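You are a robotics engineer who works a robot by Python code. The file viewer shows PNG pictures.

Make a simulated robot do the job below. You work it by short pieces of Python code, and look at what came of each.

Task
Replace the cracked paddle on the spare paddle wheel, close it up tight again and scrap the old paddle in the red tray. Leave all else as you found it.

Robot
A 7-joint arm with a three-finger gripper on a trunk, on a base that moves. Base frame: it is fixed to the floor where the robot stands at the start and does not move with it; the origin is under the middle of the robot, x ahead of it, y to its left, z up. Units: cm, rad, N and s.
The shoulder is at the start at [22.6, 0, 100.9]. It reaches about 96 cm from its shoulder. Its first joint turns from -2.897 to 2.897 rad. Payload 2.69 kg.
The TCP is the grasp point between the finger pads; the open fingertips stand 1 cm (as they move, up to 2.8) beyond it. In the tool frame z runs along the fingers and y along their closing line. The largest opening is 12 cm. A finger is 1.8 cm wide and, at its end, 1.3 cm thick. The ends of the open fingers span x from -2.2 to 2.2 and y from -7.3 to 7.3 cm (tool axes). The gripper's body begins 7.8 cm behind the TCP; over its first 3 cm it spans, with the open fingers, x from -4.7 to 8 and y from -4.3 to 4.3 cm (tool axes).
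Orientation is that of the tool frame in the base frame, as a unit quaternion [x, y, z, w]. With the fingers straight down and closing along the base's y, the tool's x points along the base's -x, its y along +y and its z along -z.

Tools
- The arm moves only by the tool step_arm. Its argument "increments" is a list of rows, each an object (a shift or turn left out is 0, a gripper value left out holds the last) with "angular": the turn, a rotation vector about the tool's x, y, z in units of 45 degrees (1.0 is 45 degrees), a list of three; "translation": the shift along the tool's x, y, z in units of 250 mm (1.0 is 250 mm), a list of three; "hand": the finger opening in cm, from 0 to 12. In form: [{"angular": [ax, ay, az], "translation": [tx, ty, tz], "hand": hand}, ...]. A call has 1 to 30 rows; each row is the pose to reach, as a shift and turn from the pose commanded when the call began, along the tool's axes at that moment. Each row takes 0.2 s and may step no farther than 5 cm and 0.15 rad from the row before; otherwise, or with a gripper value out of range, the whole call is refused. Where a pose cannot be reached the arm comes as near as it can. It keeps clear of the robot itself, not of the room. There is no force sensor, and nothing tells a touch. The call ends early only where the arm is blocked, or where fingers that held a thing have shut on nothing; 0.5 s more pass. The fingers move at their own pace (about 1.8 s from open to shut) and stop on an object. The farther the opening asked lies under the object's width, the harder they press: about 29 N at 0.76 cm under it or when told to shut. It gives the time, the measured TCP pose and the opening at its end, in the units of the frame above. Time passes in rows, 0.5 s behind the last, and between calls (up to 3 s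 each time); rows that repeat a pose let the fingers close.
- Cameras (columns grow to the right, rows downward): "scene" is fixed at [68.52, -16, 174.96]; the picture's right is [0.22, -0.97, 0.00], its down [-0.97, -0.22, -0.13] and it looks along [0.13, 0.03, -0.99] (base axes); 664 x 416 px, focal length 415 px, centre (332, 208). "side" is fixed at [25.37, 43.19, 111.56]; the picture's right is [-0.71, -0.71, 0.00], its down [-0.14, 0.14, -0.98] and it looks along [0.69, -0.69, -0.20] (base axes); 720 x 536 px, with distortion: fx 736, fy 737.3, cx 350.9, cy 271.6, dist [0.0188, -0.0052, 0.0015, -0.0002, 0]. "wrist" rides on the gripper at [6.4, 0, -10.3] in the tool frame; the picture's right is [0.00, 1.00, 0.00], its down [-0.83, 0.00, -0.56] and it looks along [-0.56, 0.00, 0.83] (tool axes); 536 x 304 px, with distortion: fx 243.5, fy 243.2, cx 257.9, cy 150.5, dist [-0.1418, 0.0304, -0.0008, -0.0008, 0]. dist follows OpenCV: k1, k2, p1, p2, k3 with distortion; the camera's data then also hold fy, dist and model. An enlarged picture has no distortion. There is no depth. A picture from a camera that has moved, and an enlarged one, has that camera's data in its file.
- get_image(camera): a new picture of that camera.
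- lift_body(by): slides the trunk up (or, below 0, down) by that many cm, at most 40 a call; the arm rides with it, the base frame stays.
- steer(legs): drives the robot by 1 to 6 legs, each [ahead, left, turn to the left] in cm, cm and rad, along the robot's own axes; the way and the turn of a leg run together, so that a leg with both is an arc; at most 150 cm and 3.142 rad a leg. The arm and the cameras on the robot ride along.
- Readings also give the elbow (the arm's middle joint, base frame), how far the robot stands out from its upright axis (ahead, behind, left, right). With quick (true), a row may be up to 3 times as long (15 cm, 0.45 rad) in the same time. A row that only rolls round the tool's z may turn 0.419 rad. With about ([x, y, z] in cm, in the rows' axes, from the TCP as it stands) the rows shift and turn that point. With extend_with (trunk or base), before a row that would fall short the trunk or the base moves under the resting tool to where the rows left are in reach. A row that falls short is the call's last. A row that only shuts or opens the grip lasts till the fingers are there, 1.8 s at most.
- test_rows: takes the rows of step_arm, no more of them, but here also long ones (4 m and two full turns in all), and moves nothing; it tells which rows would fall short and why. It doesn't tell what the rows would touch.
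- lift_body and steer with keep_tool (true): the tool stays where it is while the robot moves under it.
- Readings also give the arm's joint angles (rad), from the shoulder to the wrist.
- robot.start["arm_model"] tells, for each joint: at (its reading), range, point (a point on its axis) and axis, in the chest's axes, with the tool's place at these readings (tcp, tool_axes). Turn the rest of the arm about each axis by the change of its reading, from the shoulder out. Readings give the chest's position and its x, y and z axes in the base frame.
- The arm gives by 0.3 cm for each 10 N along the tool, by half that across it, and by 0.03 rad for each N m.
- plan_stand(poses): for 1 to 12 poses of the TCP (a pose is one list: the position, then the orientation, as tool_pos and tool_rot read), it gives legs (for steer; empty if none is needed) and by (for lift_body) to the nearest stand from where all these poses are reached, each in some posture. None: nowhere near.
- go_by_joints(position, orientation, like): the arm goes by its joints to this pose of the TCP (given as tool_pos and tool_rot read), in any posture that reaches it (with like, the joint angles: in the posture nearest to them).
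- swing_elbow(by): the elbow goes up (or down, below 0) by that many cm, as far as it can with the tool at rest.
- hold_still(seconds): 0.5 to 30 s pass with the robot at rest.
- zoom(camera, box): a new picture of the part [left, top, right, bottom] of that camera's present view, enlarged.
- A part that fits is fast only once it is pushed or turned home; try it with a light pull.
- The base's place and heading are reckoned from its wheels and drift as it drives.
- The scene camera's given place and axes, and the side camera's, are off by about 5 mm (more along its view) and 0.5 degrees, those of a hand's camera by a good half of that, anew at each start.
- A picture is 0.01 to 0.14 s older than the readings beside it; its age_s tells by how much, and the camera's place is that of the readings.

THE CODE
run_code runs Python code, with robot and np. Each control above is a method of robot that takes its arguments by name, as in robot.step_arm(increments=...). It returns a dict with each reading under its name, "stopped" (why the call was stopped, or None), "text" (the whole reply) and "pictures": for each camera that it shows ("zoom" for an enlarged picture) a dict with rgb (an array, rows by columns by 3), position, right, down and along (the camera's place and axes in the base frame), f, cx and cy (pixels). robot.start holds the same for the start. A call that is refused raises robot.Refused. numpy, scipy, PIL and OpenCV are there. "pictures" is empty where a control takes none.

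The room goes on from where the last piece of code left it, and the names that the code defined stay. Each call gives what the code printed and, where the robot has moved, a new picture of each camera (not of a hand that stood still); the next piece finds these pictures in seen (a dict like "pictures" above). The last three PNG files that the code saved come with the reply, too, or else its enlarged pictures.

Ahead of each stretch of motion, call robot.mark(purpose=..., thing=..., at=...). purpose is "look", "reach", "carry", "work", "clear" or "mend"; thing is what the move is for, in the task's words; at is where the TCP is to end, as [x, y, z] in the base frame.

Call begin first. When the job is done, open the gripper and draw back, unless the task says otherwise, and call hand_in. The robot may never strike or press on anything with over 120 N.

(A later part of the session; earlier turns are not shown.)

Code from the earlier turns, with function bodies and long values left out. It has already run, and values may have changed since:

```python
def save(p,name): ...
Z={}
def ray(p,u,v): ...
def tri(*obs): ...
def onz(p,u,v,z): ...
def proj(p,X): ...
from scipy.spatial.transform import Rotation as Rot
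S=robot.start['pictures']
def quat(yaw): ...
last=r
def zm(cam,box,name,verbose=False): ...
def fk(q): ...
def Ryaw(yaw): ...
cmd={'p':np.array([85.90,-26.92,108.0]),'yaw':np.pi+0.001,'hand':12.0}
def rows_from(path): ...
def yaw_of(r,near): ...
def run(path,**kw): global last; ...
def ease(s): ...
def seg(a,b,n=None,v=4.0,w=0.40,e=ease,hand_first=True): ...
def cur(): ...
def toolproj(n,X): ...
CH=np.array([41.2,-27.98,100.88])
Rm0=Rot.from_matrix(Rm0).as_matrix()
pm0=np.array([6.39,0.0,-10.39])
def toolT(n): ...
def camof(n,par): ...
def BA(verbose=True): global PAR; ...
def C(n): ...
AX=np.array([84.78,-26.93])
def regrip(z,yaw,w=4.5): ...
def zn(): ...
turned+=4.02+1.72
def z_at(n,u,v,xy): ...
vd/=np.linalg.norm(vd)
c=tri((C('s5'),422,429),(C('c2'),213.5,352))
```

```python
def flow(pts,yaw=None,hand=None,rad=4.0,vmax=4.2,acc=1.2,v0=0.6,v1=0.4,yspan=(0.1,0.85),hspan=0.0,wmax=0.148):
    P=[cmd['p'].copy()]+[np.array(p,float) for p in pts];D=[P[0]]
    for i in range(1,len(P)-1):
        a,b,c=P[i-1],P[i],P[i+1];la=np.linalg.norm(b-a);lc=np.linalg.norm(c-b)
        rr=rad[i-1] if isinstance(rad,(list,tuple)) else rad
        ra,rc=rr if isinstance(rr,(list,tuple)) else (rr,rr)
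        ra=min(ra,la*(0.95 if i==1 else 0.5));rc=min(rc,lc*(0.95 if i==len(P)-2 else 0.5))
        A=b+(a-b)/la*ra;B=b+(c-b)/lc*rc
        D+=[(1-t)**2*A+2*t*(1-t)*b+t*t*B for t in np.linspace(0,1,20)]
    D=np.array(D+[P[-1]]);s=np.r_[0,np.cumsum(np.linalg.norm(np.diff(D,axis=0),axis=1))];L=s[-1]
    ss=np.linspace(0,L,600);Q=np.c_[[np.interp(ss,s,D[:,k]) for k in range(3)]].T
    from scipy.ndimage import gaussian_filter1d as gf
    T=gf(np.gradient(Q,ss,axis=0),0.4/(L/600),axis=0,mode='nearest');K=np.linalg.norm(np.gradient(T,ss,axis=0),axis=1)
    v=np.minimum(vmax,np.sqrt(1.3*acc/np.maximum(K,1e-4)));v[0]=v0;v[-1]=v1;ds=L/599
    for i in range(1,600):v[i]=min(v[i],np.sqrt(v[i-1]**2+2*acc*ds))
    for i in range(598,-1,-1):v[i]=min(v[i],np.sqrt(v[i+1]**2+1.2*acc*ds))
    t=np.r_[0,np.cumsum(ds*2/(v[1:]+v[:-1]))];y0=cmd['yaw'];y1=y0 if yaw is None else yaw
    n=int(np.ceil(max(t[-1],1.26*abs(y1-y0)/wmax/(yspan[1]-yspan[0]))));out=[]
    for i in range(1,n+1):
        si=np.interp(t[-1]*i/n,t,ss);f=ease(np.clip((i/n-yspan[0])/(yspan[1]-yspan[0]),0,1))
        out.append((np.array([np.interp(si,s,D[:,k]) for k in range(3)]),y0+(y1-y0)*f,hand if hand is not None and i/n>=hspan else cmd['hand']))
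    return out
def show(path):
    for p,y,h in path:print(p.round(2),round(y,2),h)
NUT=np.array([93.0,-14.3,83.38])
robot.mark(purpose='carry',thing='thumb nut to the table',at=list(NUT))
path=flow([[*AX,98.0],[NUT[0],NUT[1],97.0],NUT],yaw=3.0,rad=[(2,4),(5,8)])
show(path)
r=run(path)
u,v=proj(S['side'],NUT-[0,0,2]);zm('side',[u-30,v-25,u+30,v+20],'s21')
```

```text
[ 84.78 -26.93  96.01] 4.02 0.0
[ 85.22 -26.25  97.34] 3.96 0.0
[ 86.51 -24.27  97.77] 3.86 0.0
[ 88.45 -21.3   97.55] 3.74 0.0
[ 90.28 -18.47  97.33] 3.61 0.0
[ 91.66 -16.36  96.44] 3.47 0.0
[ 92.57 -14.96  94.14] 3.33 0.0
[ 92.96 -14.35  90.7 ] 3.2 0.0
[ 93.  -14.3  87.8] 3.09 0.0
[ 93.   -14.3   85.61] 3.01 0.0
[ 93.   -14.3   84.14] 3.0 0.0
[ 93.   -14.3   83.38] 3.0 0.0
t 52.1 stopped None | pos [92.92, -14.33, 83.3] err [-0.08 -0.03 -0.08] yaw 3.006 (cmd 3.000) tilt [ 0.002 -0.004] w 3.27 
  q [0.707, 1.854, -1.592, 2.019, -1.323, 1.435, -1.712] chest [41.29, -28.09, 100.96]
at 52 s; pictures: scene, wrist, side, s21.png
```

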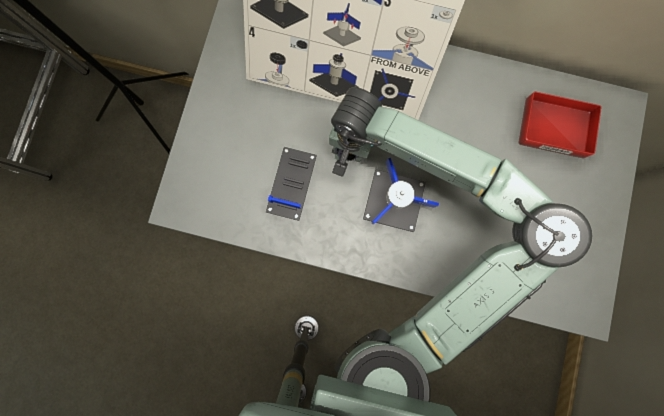

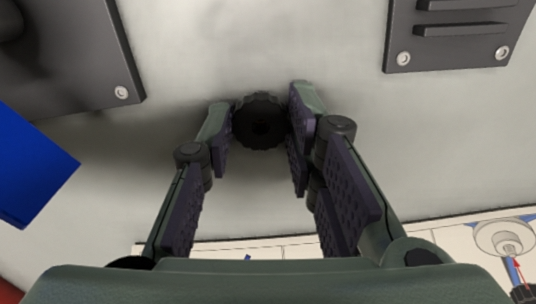

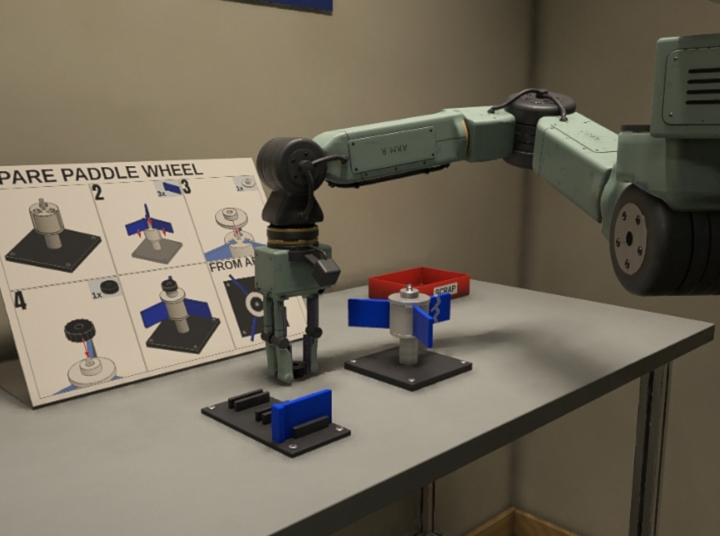

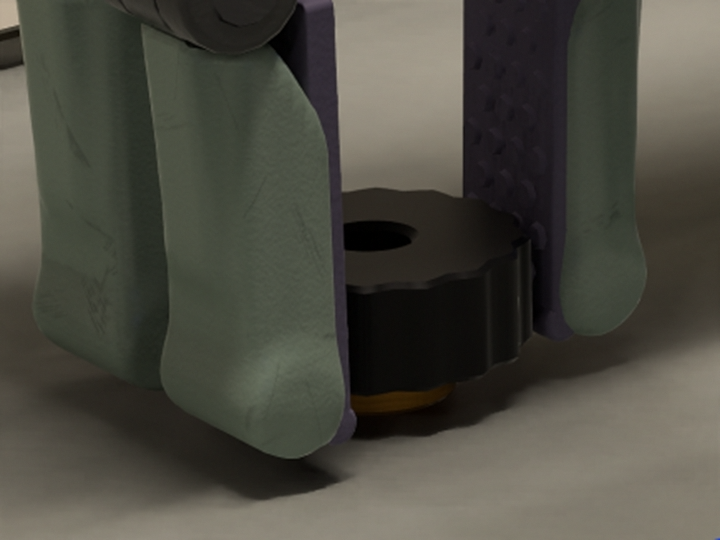

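```python
vd2=NUT[:2]-C('s21')['position'][:2];vd2/=np.linalg.norm(vd2)
print(z_at('s21',372,415,NUT[:2]-0.86*vd2),z_at('s21',369,236,NUT[:2]))
print(fk(last['joint angles'])[:3,3]+CH,last['elbow'])
zm('wrist',[90,30,530,130],'w14')
zm('scene',[380,175,425,211],'c7');zm('side',[380,268,440,313],'s22')
```

```text
[ 92.18 -13.94  80.32] [ 92.84 -14.49  81.98]
[ 92.91382513 -14.41302508  83.16655623] [79.81, -47.63, 111.03]
at 52 s; pictures: w14.png, c7.png, s22.png
```

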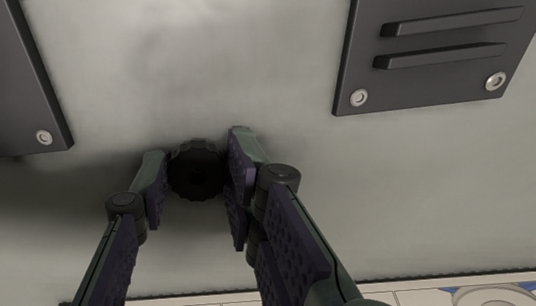

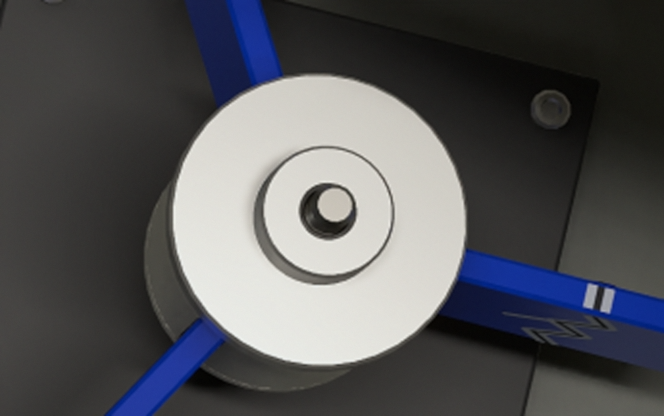

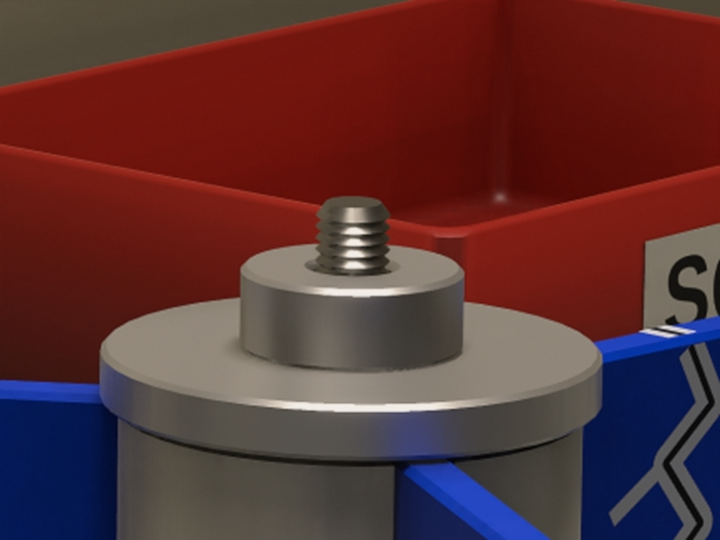

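```python
robot.mark(purpose='clear',thing='thumb nut',at=list(NUT))
run([(cmd['p'].copy(),cmd['yaw'],4.6)])
GC=np.r_[AX,93.0]
robot.mark(purpose='reach',thing='cover of the paddle wheel',at=list(GC))
path=flow([[NUT[0],NUT[1],97.5],[*AX,97.5],GC],yaw=2.28,hand=4.2,hspan=0.5,rad=[(8,5),(5,2.5)])
path+=[(GC,2.28,0.0)]
r=run(path)
zm('side',[380,268,440,313],'s23');zm('wrist',[190,70,330,170],'w15')
u,v=proj(S['side'],NUT-[0,0,2]);zm('side',[u-30,v-25,u+30,v+20],'s24')
```

```text
t 52.6 stopped None | pos [92.88, -14.34, 83.29] err [-0.12 -0.04 -0.09] yaw 2.997 (cmd 3.000) tilt [-0.    -0.002] w 4.59 
  q [0.707, 1.854, -1.592, 2.023, -1.323, 1.433, -1.702] chest [41.29, -28.09, 100.96]
t 56.5 stopped None | pos [84.82, -26.93, 93.06] err [0.04 0.   0.06] yaw 2.281 (cmd 2.280) tilt [ 0.002 -0.001] w 2.27 
  q [1.187, 1.866, -1.218, 2.265, -1.121, 1.637, -1.131] chest [41.29, -28.09, 100.99]
at 57 s; pictures: scene, wrist, side, s23.png, w15.png, s24.png
```

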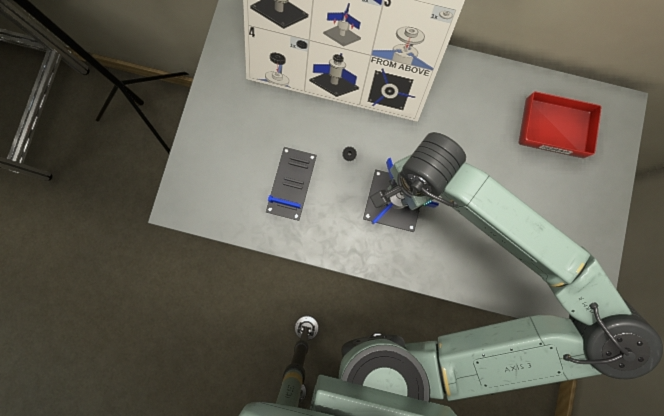

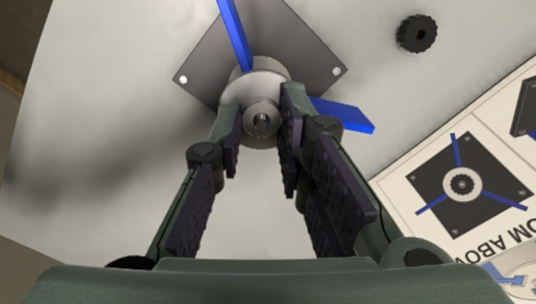

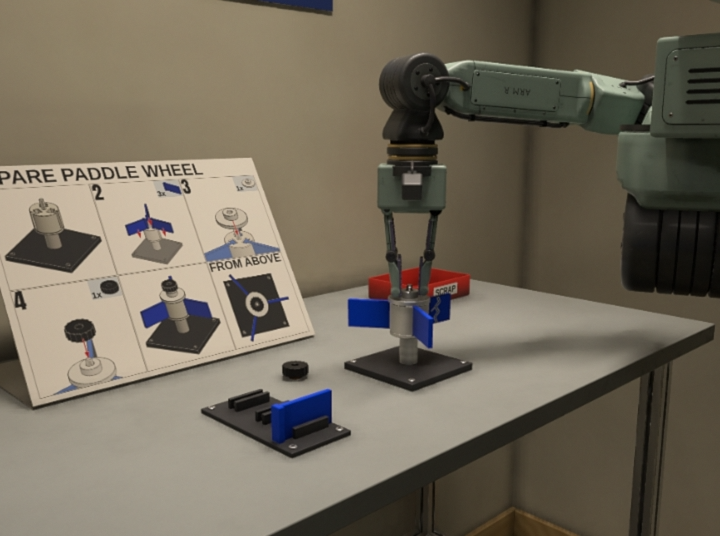

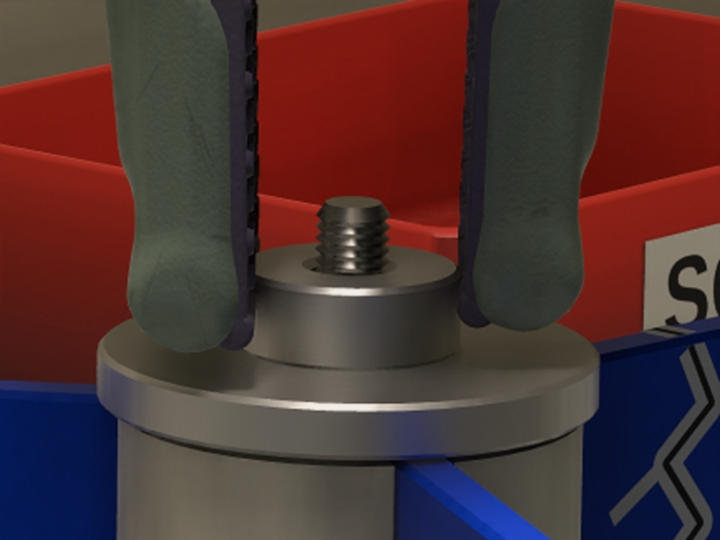

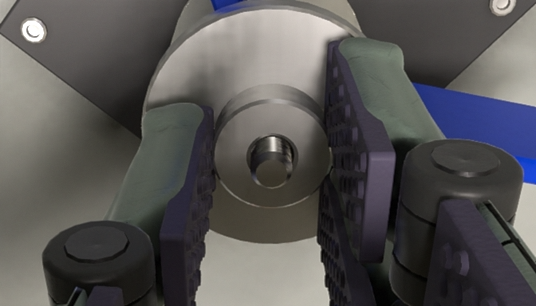

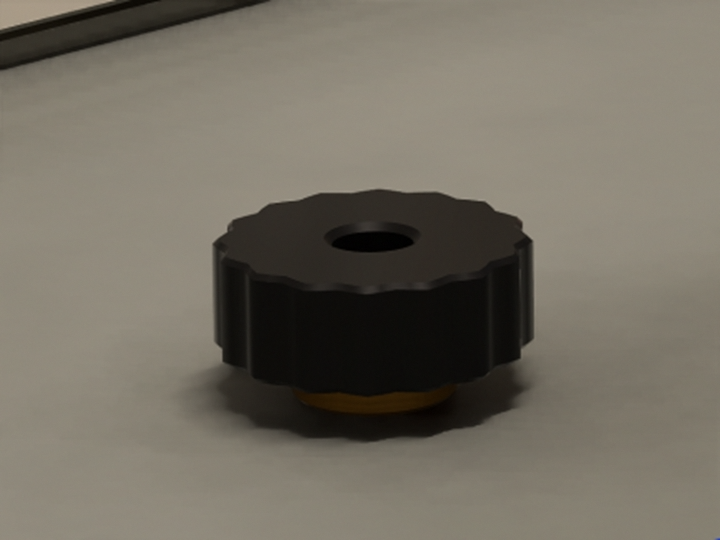

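```python
COV=np.array([83.0,-14.8,84.02])
robot.mark(purpose='carry',thing='cover to the table',at=list(COV))
path=flow([[*AX,98.5],[COV[0],COV[1],97.5],COV],yaw=1.9,rad=[(2.2,4),(4,7)],v0=0.3,acc=0.9,yspan=(0.25,0.85))
r=run(path)
print(fk(last['joint angles'])[:3,3]+CH)
u,v=proj(S['side'],COV-[0,0,2.5]);zm('side',[u-36,v-27,u+36,v+27],'s25')
zm('scene',[380,175,445,215],'c8');zm('side',[380,272,455,325],'s26')
```

```text
t 59.9 stopped None | pos [83.09, -14.77, 83.88] err [ 0.09  0.03 -0.14] yaw 1.903 (cmd 1.900) tilt [-0.001 -0.002] w 2.27 
  q [0.803, 1.815, -1.47, 2.325, -1.323, 1.478, -0.377] chest [41.3, -28.09, 100.93]
[ 83.05186447 -14.93575596  83.84967418]
at 60 s; pictures: scene, wrist, side, s25.png, c8.png, s26.png
```

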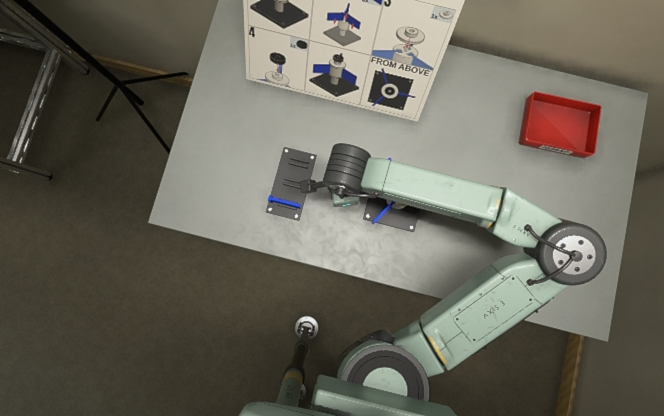

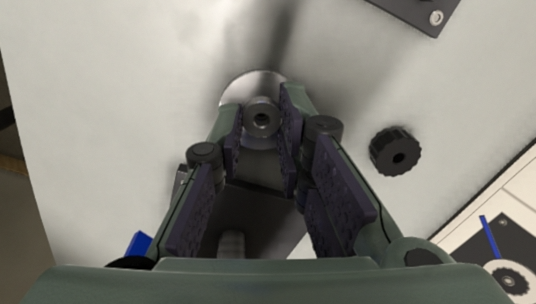

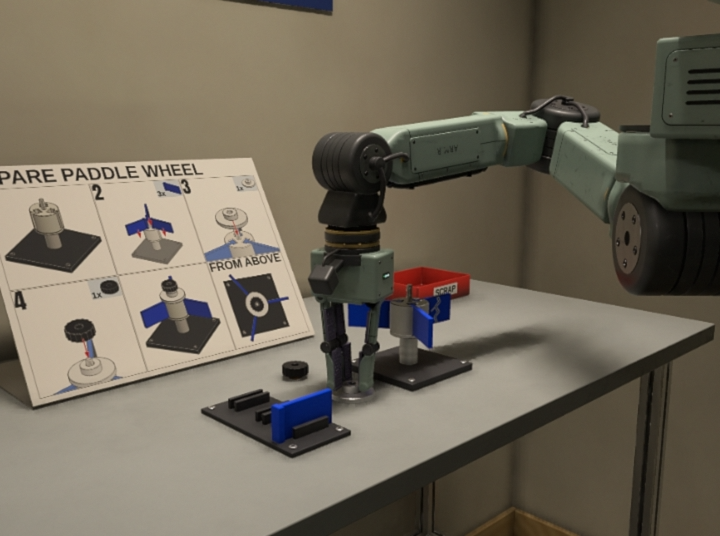

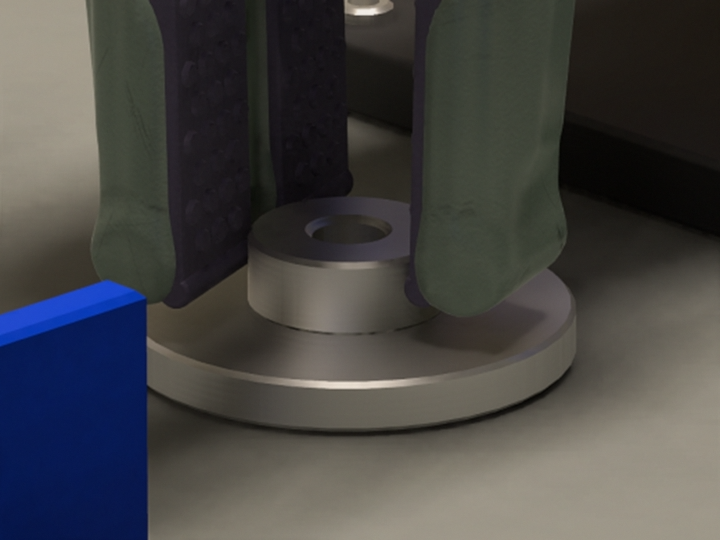

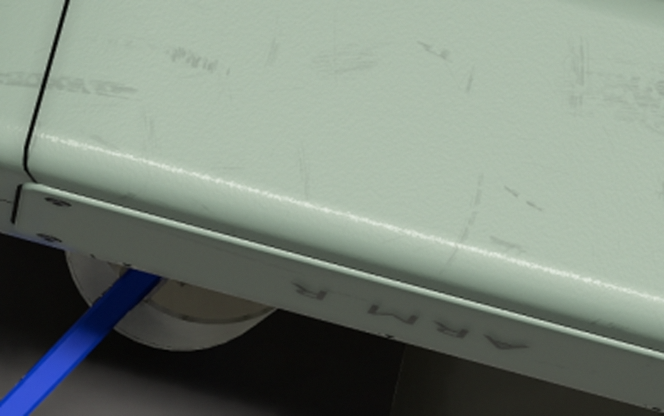

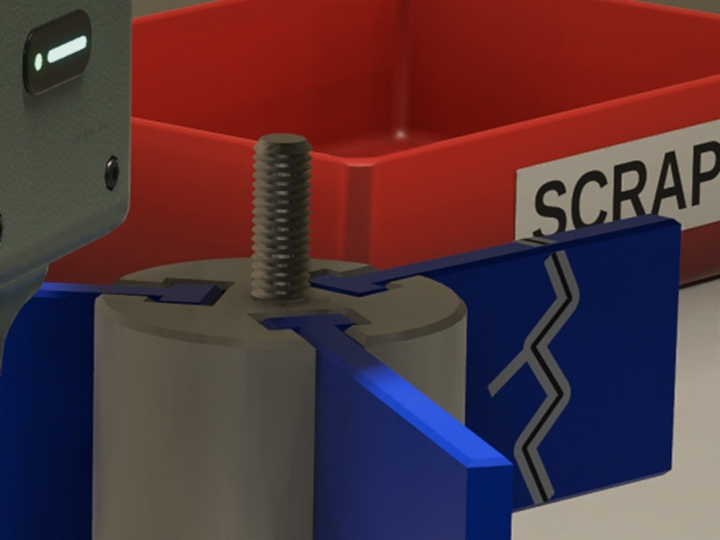

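```python
t1=tri((C('s26'),668,218),(C('c1'),522,265));print(t1)
t2=tri((C('s4'),104,141),(C('c1'),281,39));t3=tri((C('s26'),490,463),(C('c1'),203,352));print(t2,t3)
for t in (t1,t2,t3):
    d=t[0][:2]-AX;print(np.degrees(np.arctan2(d[1],d[0])),np.linalg.norm(d))
print(onz(C('w1'),80,140,89.15),onz(C('w6'),257,50,89.15),onz(C('w6'),273,195,89.15))
for nm,(u,v) in dict(h1=(120,116),h2=(101,183),h3=(158,125),h4=(139,192),t1=(538,241),t2=(529,272),n1=(154,145),n2=(145,176)).items(): print(nm,onz(C('c5'),u,v,84.52).round(2))
print(z_at('s20',185,423,onz(C('c5'),101,183,84.52)[:2]),z_at('s20',182,171,onz(C('c5'),101,183,84.52)[:2]))
print('cover',z_at('s25',348,229,COV[:2]))
print('tray',tri((C('s4'),189,55),(C('c3'),214,54)),tri((C('s4'),409,8),(C('c3'),523,120)),tri((C('s4'),609,40),(C('c3'),492,343)),onz(C('c3'),162,276,84.1))
print([onz(C('c3'),u,v,80.5).round(1) for u,v in [(209,95),(472,151),(447,330),(176,274)]])
```

```text
(array([ 84.64, -35.05,  89.19]), [0.06, 0.06])
(array([ 91.85, -23.  ,  89.16]), [0.0, 0.0]) (array([ 77.89, -22.74,  89.17]), [0.06, 0.06])
-90.98776039963981 8.121206806872976
29.06836389216353 8.08886889496918
148.69505612985097 8.06400644841012
[ 84.64725502 -35.09368514  89.15      ] [ 84.72185661 -32.23066372  89.15      ] [ 84.7576152  -29.58587796  89.15      ]
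h1 [78.9   0.4  84.52]
h2 [77.75  0.42 84.52]
h3 [78.9  -0.25 84.52]
h4 [77.75 -0.22 84.52]
t1 [78.49 -6.77 84.52]
t2 [77.96 -6.76 84.52]
n1 [78.57 -0.27 84.52]
n2 [78.03 -0.25 84.52]
[77.77  0.43 80.94] [77.75  0.42 84.54]
cover [ 83.   -14.8   81.93]
tray (array([116.09, -52.21,  84.14]), [0.02, 0.02]) (array([116.34, -67.57,  84.15]), [0.0, 0.0]) (array([104.84, -67.74,  84.22]), [0.03, 0.03]) [104.40618881 -51.68528473  84.1       ]
[array([115.8, -53.8,  80.5]), array([116.1, -67.4,  80.5]), array([106.5, -67.6,  80.5]), array([106.1, -53.8,  80.5])]
at 60 s; pictures: none, as the robot has not moved
```

```python
robot.mark(purpose='clear',thing='cover',at=list(COV))
run([(cmd['p'].copy(),cmd['yaw'],3.6)])
YP=np.radians(89.0);UP=-np.array([np.cos(YP),np.sin(YP)])
GP=np.r_[AX+5.2*UP,89.95]
robot.mark(purpose='reach',thing='cracked paddle',at=list(GP))
path=flow([[COV[0],COV[1],97.5],[GP[0],GP[1],97.5],GP],yaw=YP,hand=3.0,hspan=0.5,rad=[(7,5),(4,4)])
r=run(path)
print(fk(last['joint angles'])[:3,3]+CH)
zm('wrist',[215,20,305,85],'w16');zm('wrist',[150,0,370,170],'w17');zm('side',[380,272,455,325],'s27')
```

```text
t 60.7 stopped None | pos [83.08, -14.77, 83.89] err [ 0.08  0.03 -0.13] yaw 1.903 (cmd 1.900) tilt [-0.001 -0.002] w 3.63 
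  q [0.801, 1.815, -1.47, 2.325, -1.323, 1.478, -0.377] chest [41.29, -28.09, 100.93]
t 64.0 stopped None | pos [84.75, -32.24, 89.84] err [ 0.06 -0.11 -0.11] yaw 1.554 (cmd 1.553) tilt [0.001 0.007] w 3.05 
  q [1.326, 1.796, -1.278, 2.295, -1.206, 1.628, -0.541] chest [41.29, -28.09, 100.9]
[ 84.70205045 -32.15500017  89.880731  ]
at 64 s; pictures: scene, wrist, side, w16.png, w17.png, s27.png
```

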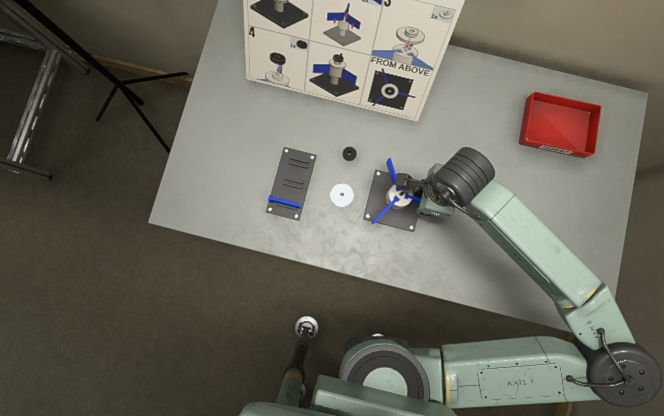

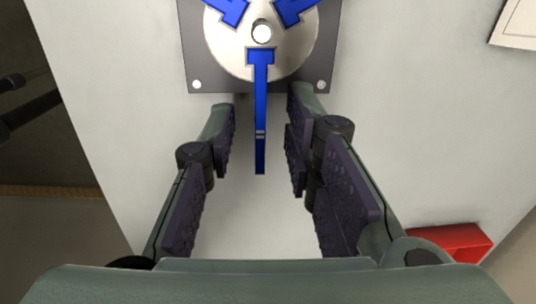

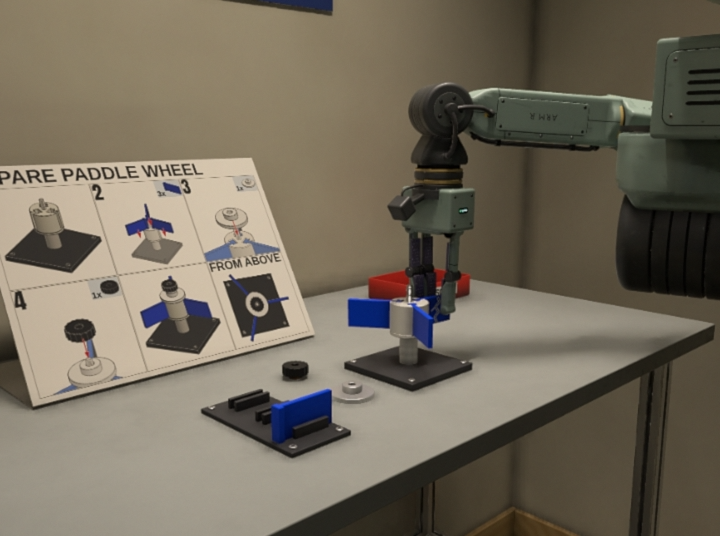

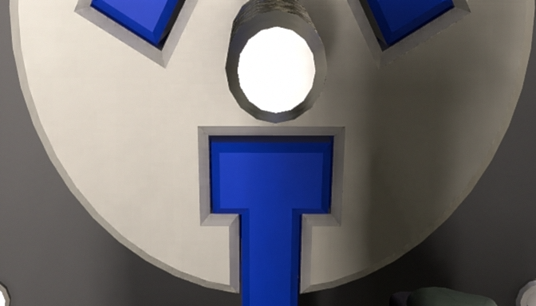

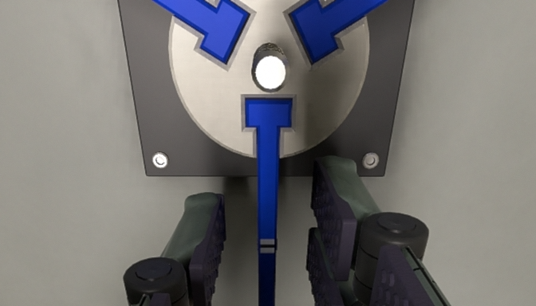

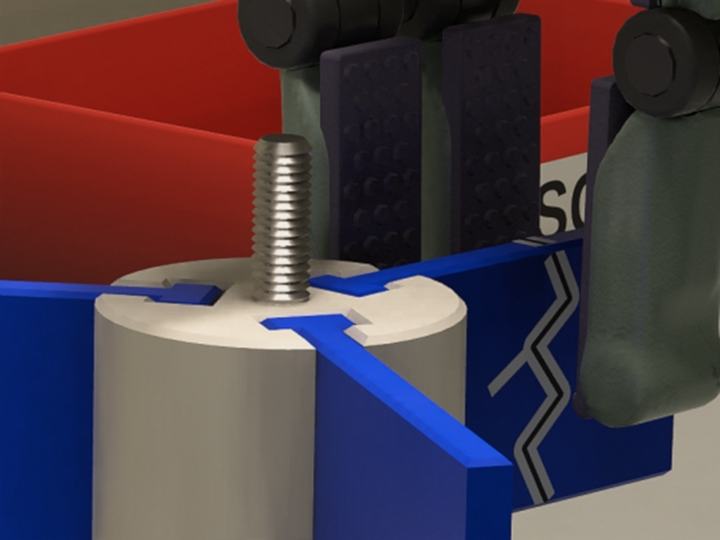

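```python
def Ct(n):
    p=dict(Z[n]);d=PAR['wrist'];R=Rot.from_rotvec(d[3:]).as_matrix()@Rm0
    p.update(position=pm0+d[:3],right=R[:,0],down=R[:,1],along=R[:,2]);return p
for n,u,v in [('w16',219,152),('w16',324,152),('w16',270,300),('w17',267,246),('w17',266.5,304)]: print(onz(Ct(n),u,v,0.72).round(3),onz(C(n),u,v,89.17).round(2))
print('stud',onz(C('w16'),276.5,70,91.52))
r=run([(GP,YP,0.0)])
print(fk(last['joint angles'])[:3,3]+CH)
zm('wrist',[215,20,305,85],'w18');zm('wrist',[150,10,370,190],'w19');zm('side',[380,272,455,325],'s28')
```

```text
[ 4.229 -0.564  0.72 ] [ 84.22 -27.94  89.17]
[4.232 0.48  0.72 ] [ 85.26 -27.95  89.17]
[ 2.74  -0.042  0.72 ] [ 84.72 -29.43  89.17]
[-0.014 -0.05   0.72 ] [ 84.67 -32.18  89.17]
[-2.35  -0.048  0.72 ] [ 84.63 -34.5   89.17]
stud [ 84.7511329  -26.92548483  91.52      ]
t 64.9 stopped None | pos [84.74, -32.24, 89.84] err [ 0.05 -0.11 -0.11] yaw 1.557 (cmd 1.553) tilt [0.001 0.001] w 0.58 
  q [1.326, 1.798, -1.278, 2.297, -1.21, 1.63, -0.538] chest [41.29, -28.09, 100.89]
[ 84.70311799 -32.23864738  89.87989631]
at 65 s; pictures: scene, wrist, side, w18.png, w19.png, s28.png
```

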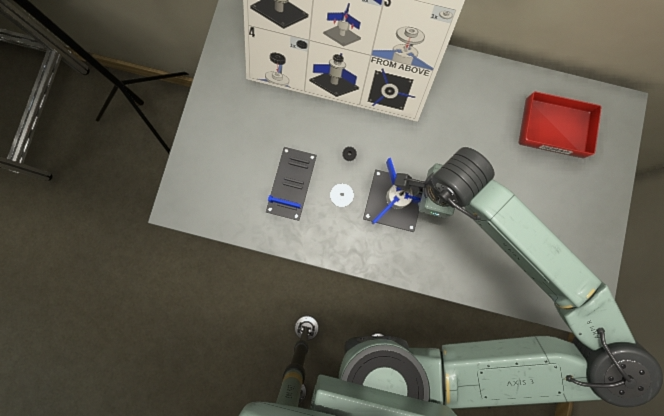

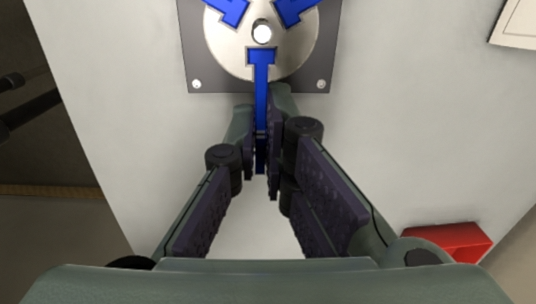

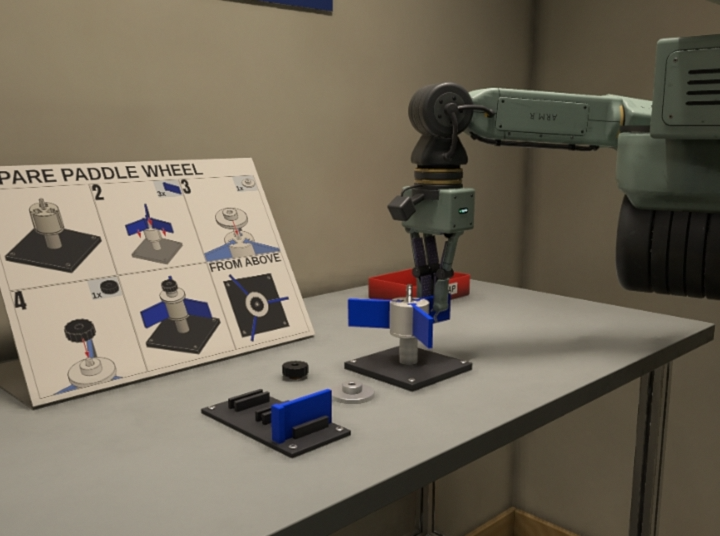

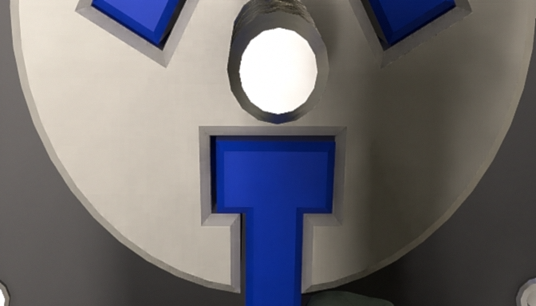

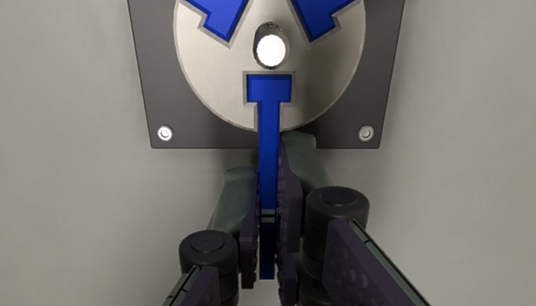

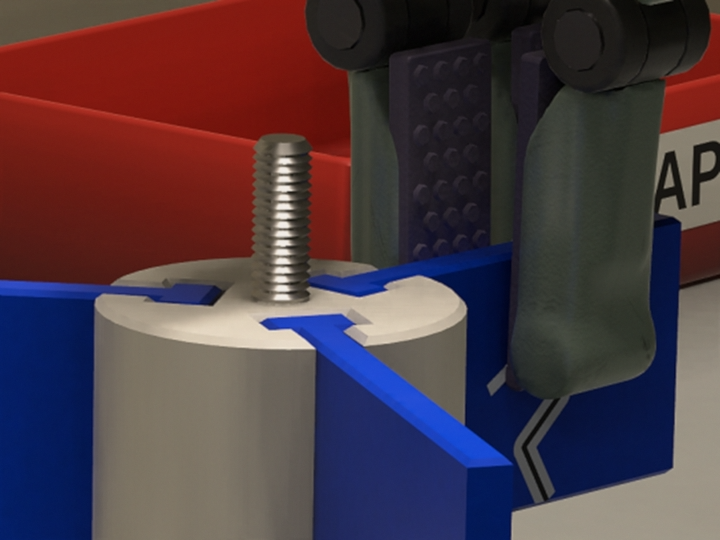

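```python
robot.mark(purpose='work',thing='pull the cracked paddle out of its slot',at=list(GP+[0,0,4.4]))
r=run(seg(cur(),(GP+[0,0,4.4],YP,0.0),n=7))
print(fk(last['joint angles'])[:3,3]+CH)
zm('wrist',[215,10,305,75],'w20');zm('wrist',[215,20,305,85],'w21');zm('side',[380,255,460,315],'s29')
TR=np.array([109.5,-59.8,85.0])
path=flow([GP+[0.3,-1,6],[TR[0],TR[1],93.5],TR],rad=[(1,5),(7,5)])
print(len(path),robot.test_rows(increments=rows_from(path))['text'])
```

```text
t 66.9 stopped None | pos [84.88, -32.09, 94.43] err [0.19 0.04 0.08] yaw 1.557 (cmd 1.553) tilt [0.001 0.001] w 0.58 
  q [1.319, 1.848, -1.176, 2.238, -1.108, 1.691, -0.552] chest [41.3, -28.09, 100.89]
[ 84.68733453 -32.04900106  94.42894214]
15 every row is in reach
at 67 s; pictures: scene, wrist, side, w20.png, w21.png, s29.png
```

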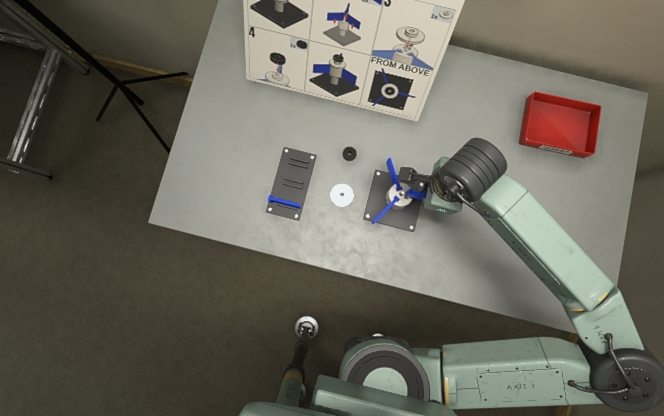

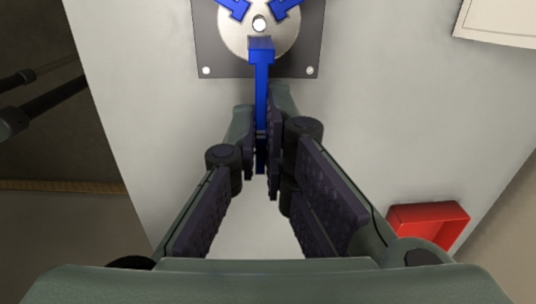

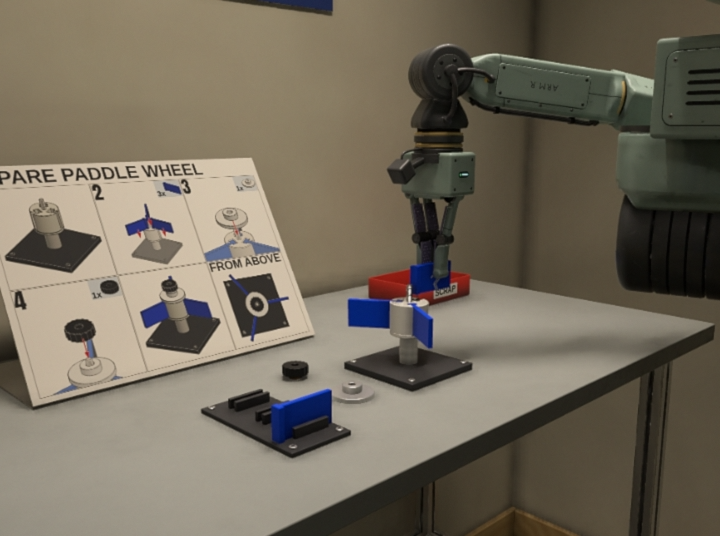

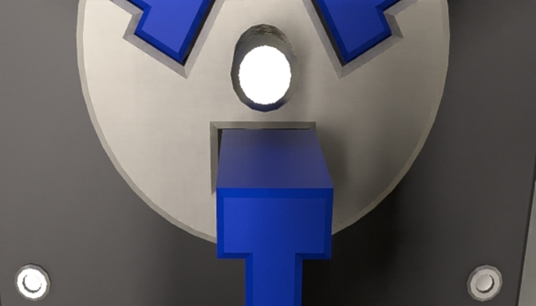

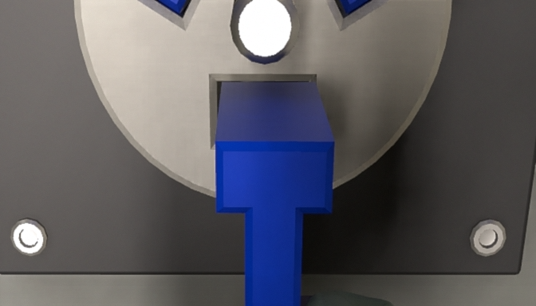

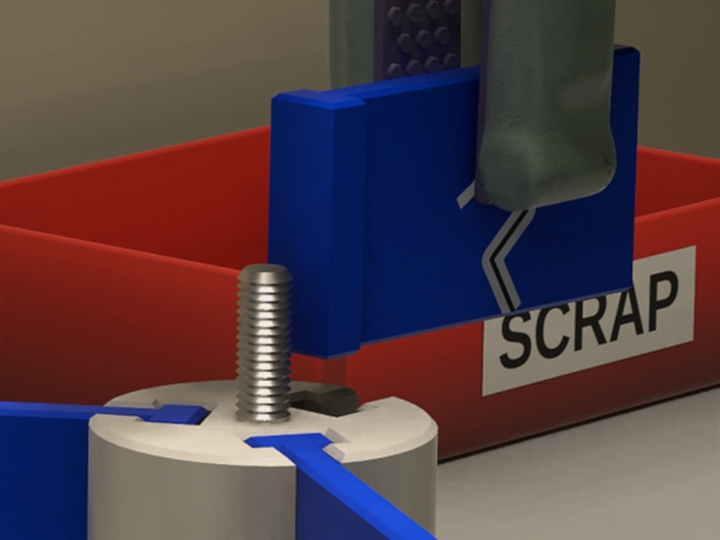

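```python
robot.mark(purpose='carry',thing='cracked paddle to the red tray',at=list(TR))
path=flow([[TR[0],TR[1],95.0],TR],rad=[(8,6)])
r=run(path)
print(fk(last['joint angles'])[:3,3]+CH)
zm('wrist',[100,0,420,190],'w22');zm('side',[360,235,480,315],'s30');zm('scene',[380,175,425,211],'c9')
```

```text
t 70.4 stopped None | pos [109.55, -59.71, 85.03] err [0.05 0.09 0.03] yaw 1.557 (cmd 1.553) tilt [ 0.001 -0.001] w 0.58 
  q [1.0, 1.695, -1.562, 0.99, -1.471, 1.644, -1.559] chest [41.22, -28.08, 100.99]
[109.37610327 -59.83021424  84.88889148]
at 70 s; pictures: scene, wrist, side, w22.png, s30.png, c9.png
```

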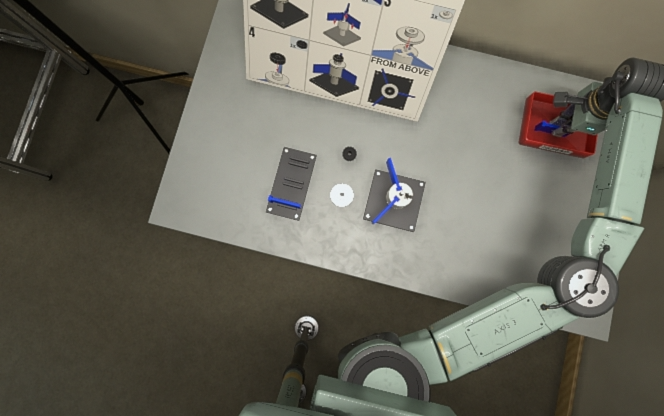

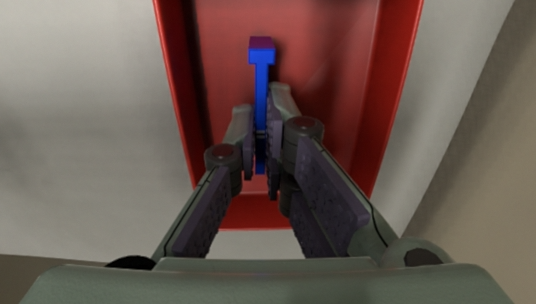

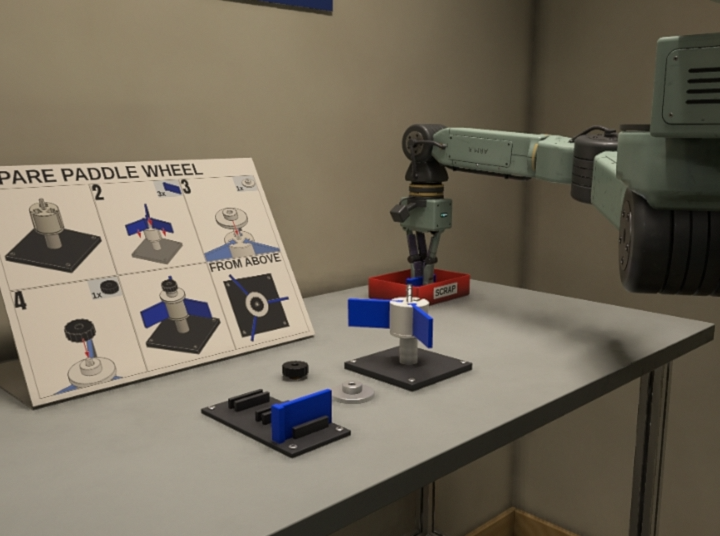

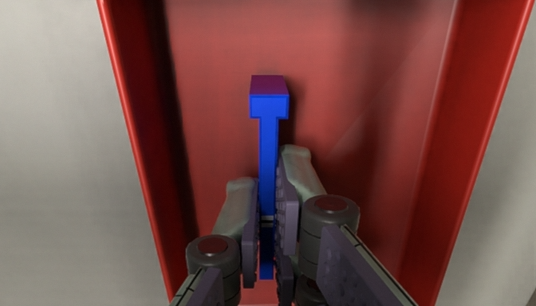

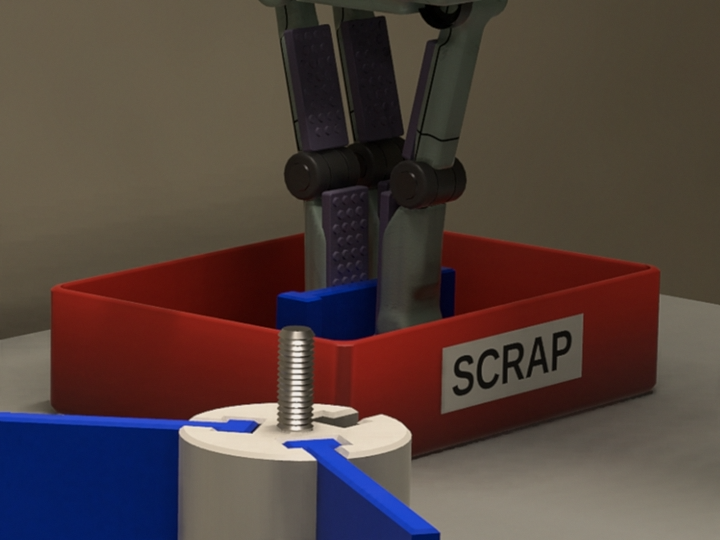

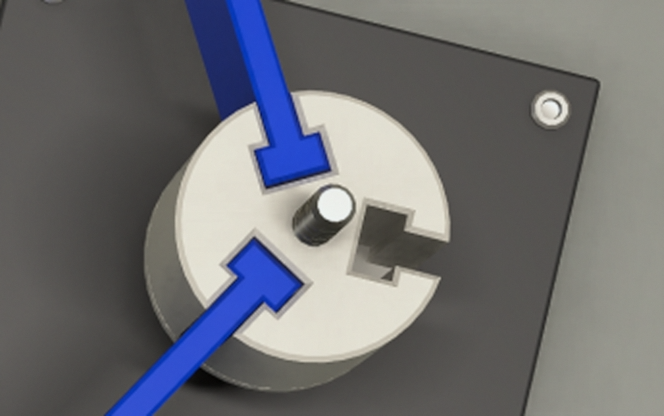

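```python
robot.mark(purpose='clear',thing='cracked paddle',at=list(TR))
run([(cmd['p'].copy(),cmd['yaw'],3.0)])
GS=np.array([78.27,-3.85,85.32]);YS=np.radians(89.2)
robot.mark(purpose='reach',thing='new paddle in the rack',at=list(GS))
path=flow([[TR[0],TR[1],97.0],[GS[0],GS[1],98.5],GS],yaw=YS,rad=[(8,12),(12,9)],vmax=4.7)
print(len(path),robot.test_rows(increments=rows_from(path))['text'])
r=run(path)
print(fk(last['joint angles'])[:3,3]+CH)
zm('wrist',[215,20,305,85],'w23');zm('wrist',[150,10,370,190],'w24');zm('side',[262,385,345,460],'s31')
```

```text
t 71.2 stopped None | pos [109.58, -59.74, 85.04] err [0.08 0.06 0.04] yaw 1.554 (cmd 1.553) tilt [0.001 0.001] w 3.01 
  q [1.0, 1.695, -1.562, 0.988, -1.471, 1.644, -1.56] chest [41.23, -28.08, 100.98]
23 every row is in reach
t 76.3 stopped None | pos [78.3, -3.85, 85.13] err [ 0.03  0.   -0.19] yaw 1.557 (cmd 1.557) tilt [ 0.001 -0.001] w 3.01 
  q [0.442, 1.857, -1.468, 2.264, -1.286, 1.466, 0.271] chest [41.23, -28.08, 100.98]
[78.21223278 -3.91167105 85.07141406]
at 76 s; pictures: scene, wrist, side, w23.png, w24.png, s31.png
```

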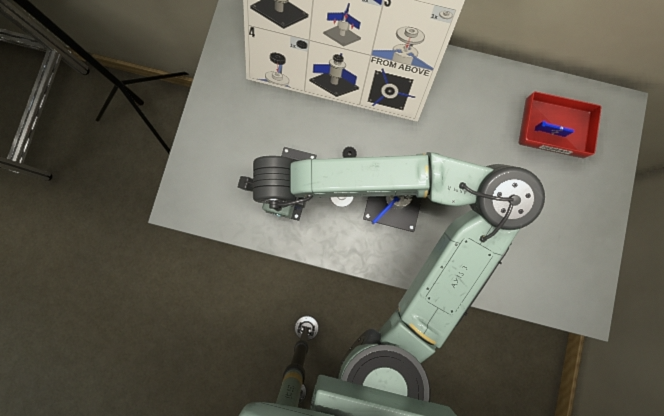

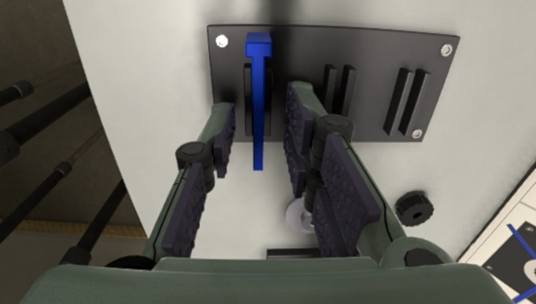

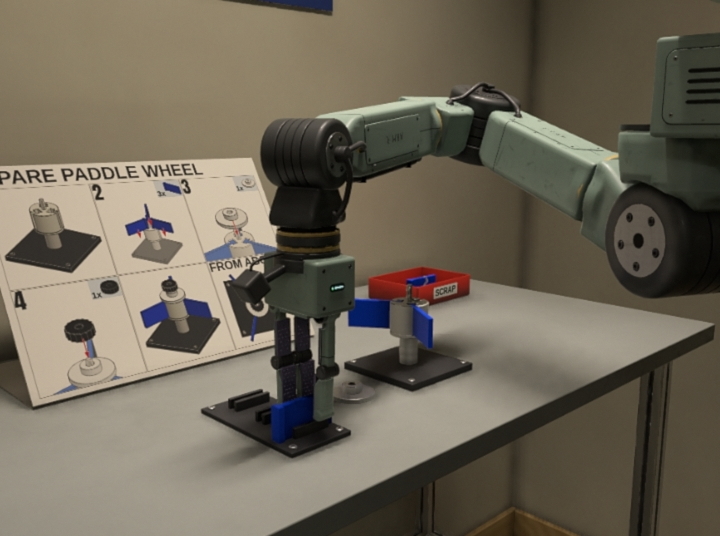

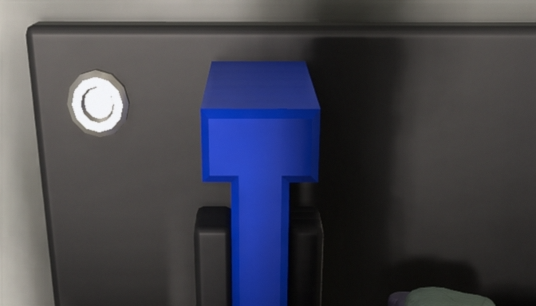

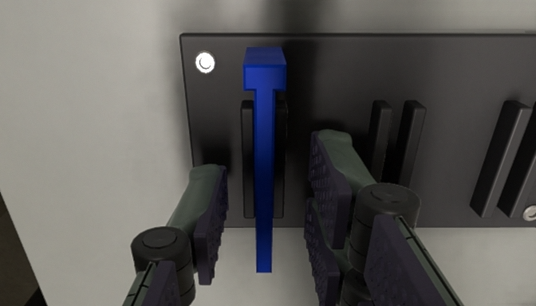

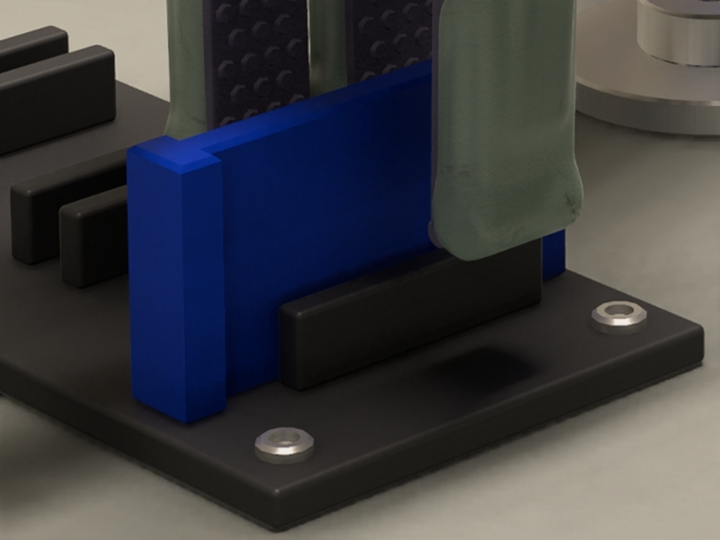

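```python
for z in (0.5,0.6,0.72,0.8):
    a=onz(Ct('w23'),260.5,119,z);b=onz(Ct('w24'),264,272,z);a0=onz(Ct('w18'),275,152,z);b0=onz(Ct('w19'),267,279,z)
    print(z,a.round(2),b.round(2),(a-b)[0].round(3),'| old',a0.round(2),b0.round(2),(a0-b0)[0].round(3))
print('rail top',z_at('s31',297,316,[77.6,-1.05]))
GS2=GS+[-0.14,0.28,0.08]
robot.mark(purpose='reach',thing='new paddle in the rack',at=list(GS2))
r=run([(GS2,YS,2.0),(GS2,YS,0.0)])
print(fk(last['joint angles'])[:3,3]+CH)
zm('wrist',[215,20,305,85],'w25');zm('wrist',[150,10,370,190],'w26');zm('side',[262,385,345,460],'s32')
```

```text
0.5 [ 4.57 -0.15  0.5 ] [-2.23 -0.14  0.5 ] 6.795 | old [ 4.27 -0.01  0.5 ] [-2.55 -0.03  0.5 ] 6.823
0.6 [ 4.55 -0.15  0.6 ] [-2.3  -0.14  0.6 ] 6.857 | old [ 4.25 -0.01  0.6 ] [-2.63 -0.03  0.6 ] 6.885
0.72 [ 4.53 -0.15  0.72] [-2.4  -0.14  0.72] 6.932 | old [ 4.23 -0.01  0.72] [-2.73 -0.03  0.72] 6.96
0.8 [ 4.52 -0.15  0.8 ] [-2.46 -0.14  0.8 ] 6.982 | old [ 4.22 -0.01  0.8 ] [-2.79 -0.03  0.8 ] 7.01
rail top [77.41 -1.27 82.07]
t 77.5 stopped None | pos [78.15, -3.52, 85.35] err [ 0.02  0.05 -0.05] yaw 1.557 (cmd 1.557) tilt [ 0.001 -0.001] w 0.59 
  q [0.431, 1.861, -1.466, 2.258, -1.283, 1.468, 0.276] chest [41.23, -28.08, 100.98]
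[78.15318018 -3.5821484  85.25531969]
at 78 s; pictures: scene, wrist, side, w25.png, w26.png, s32.png
```

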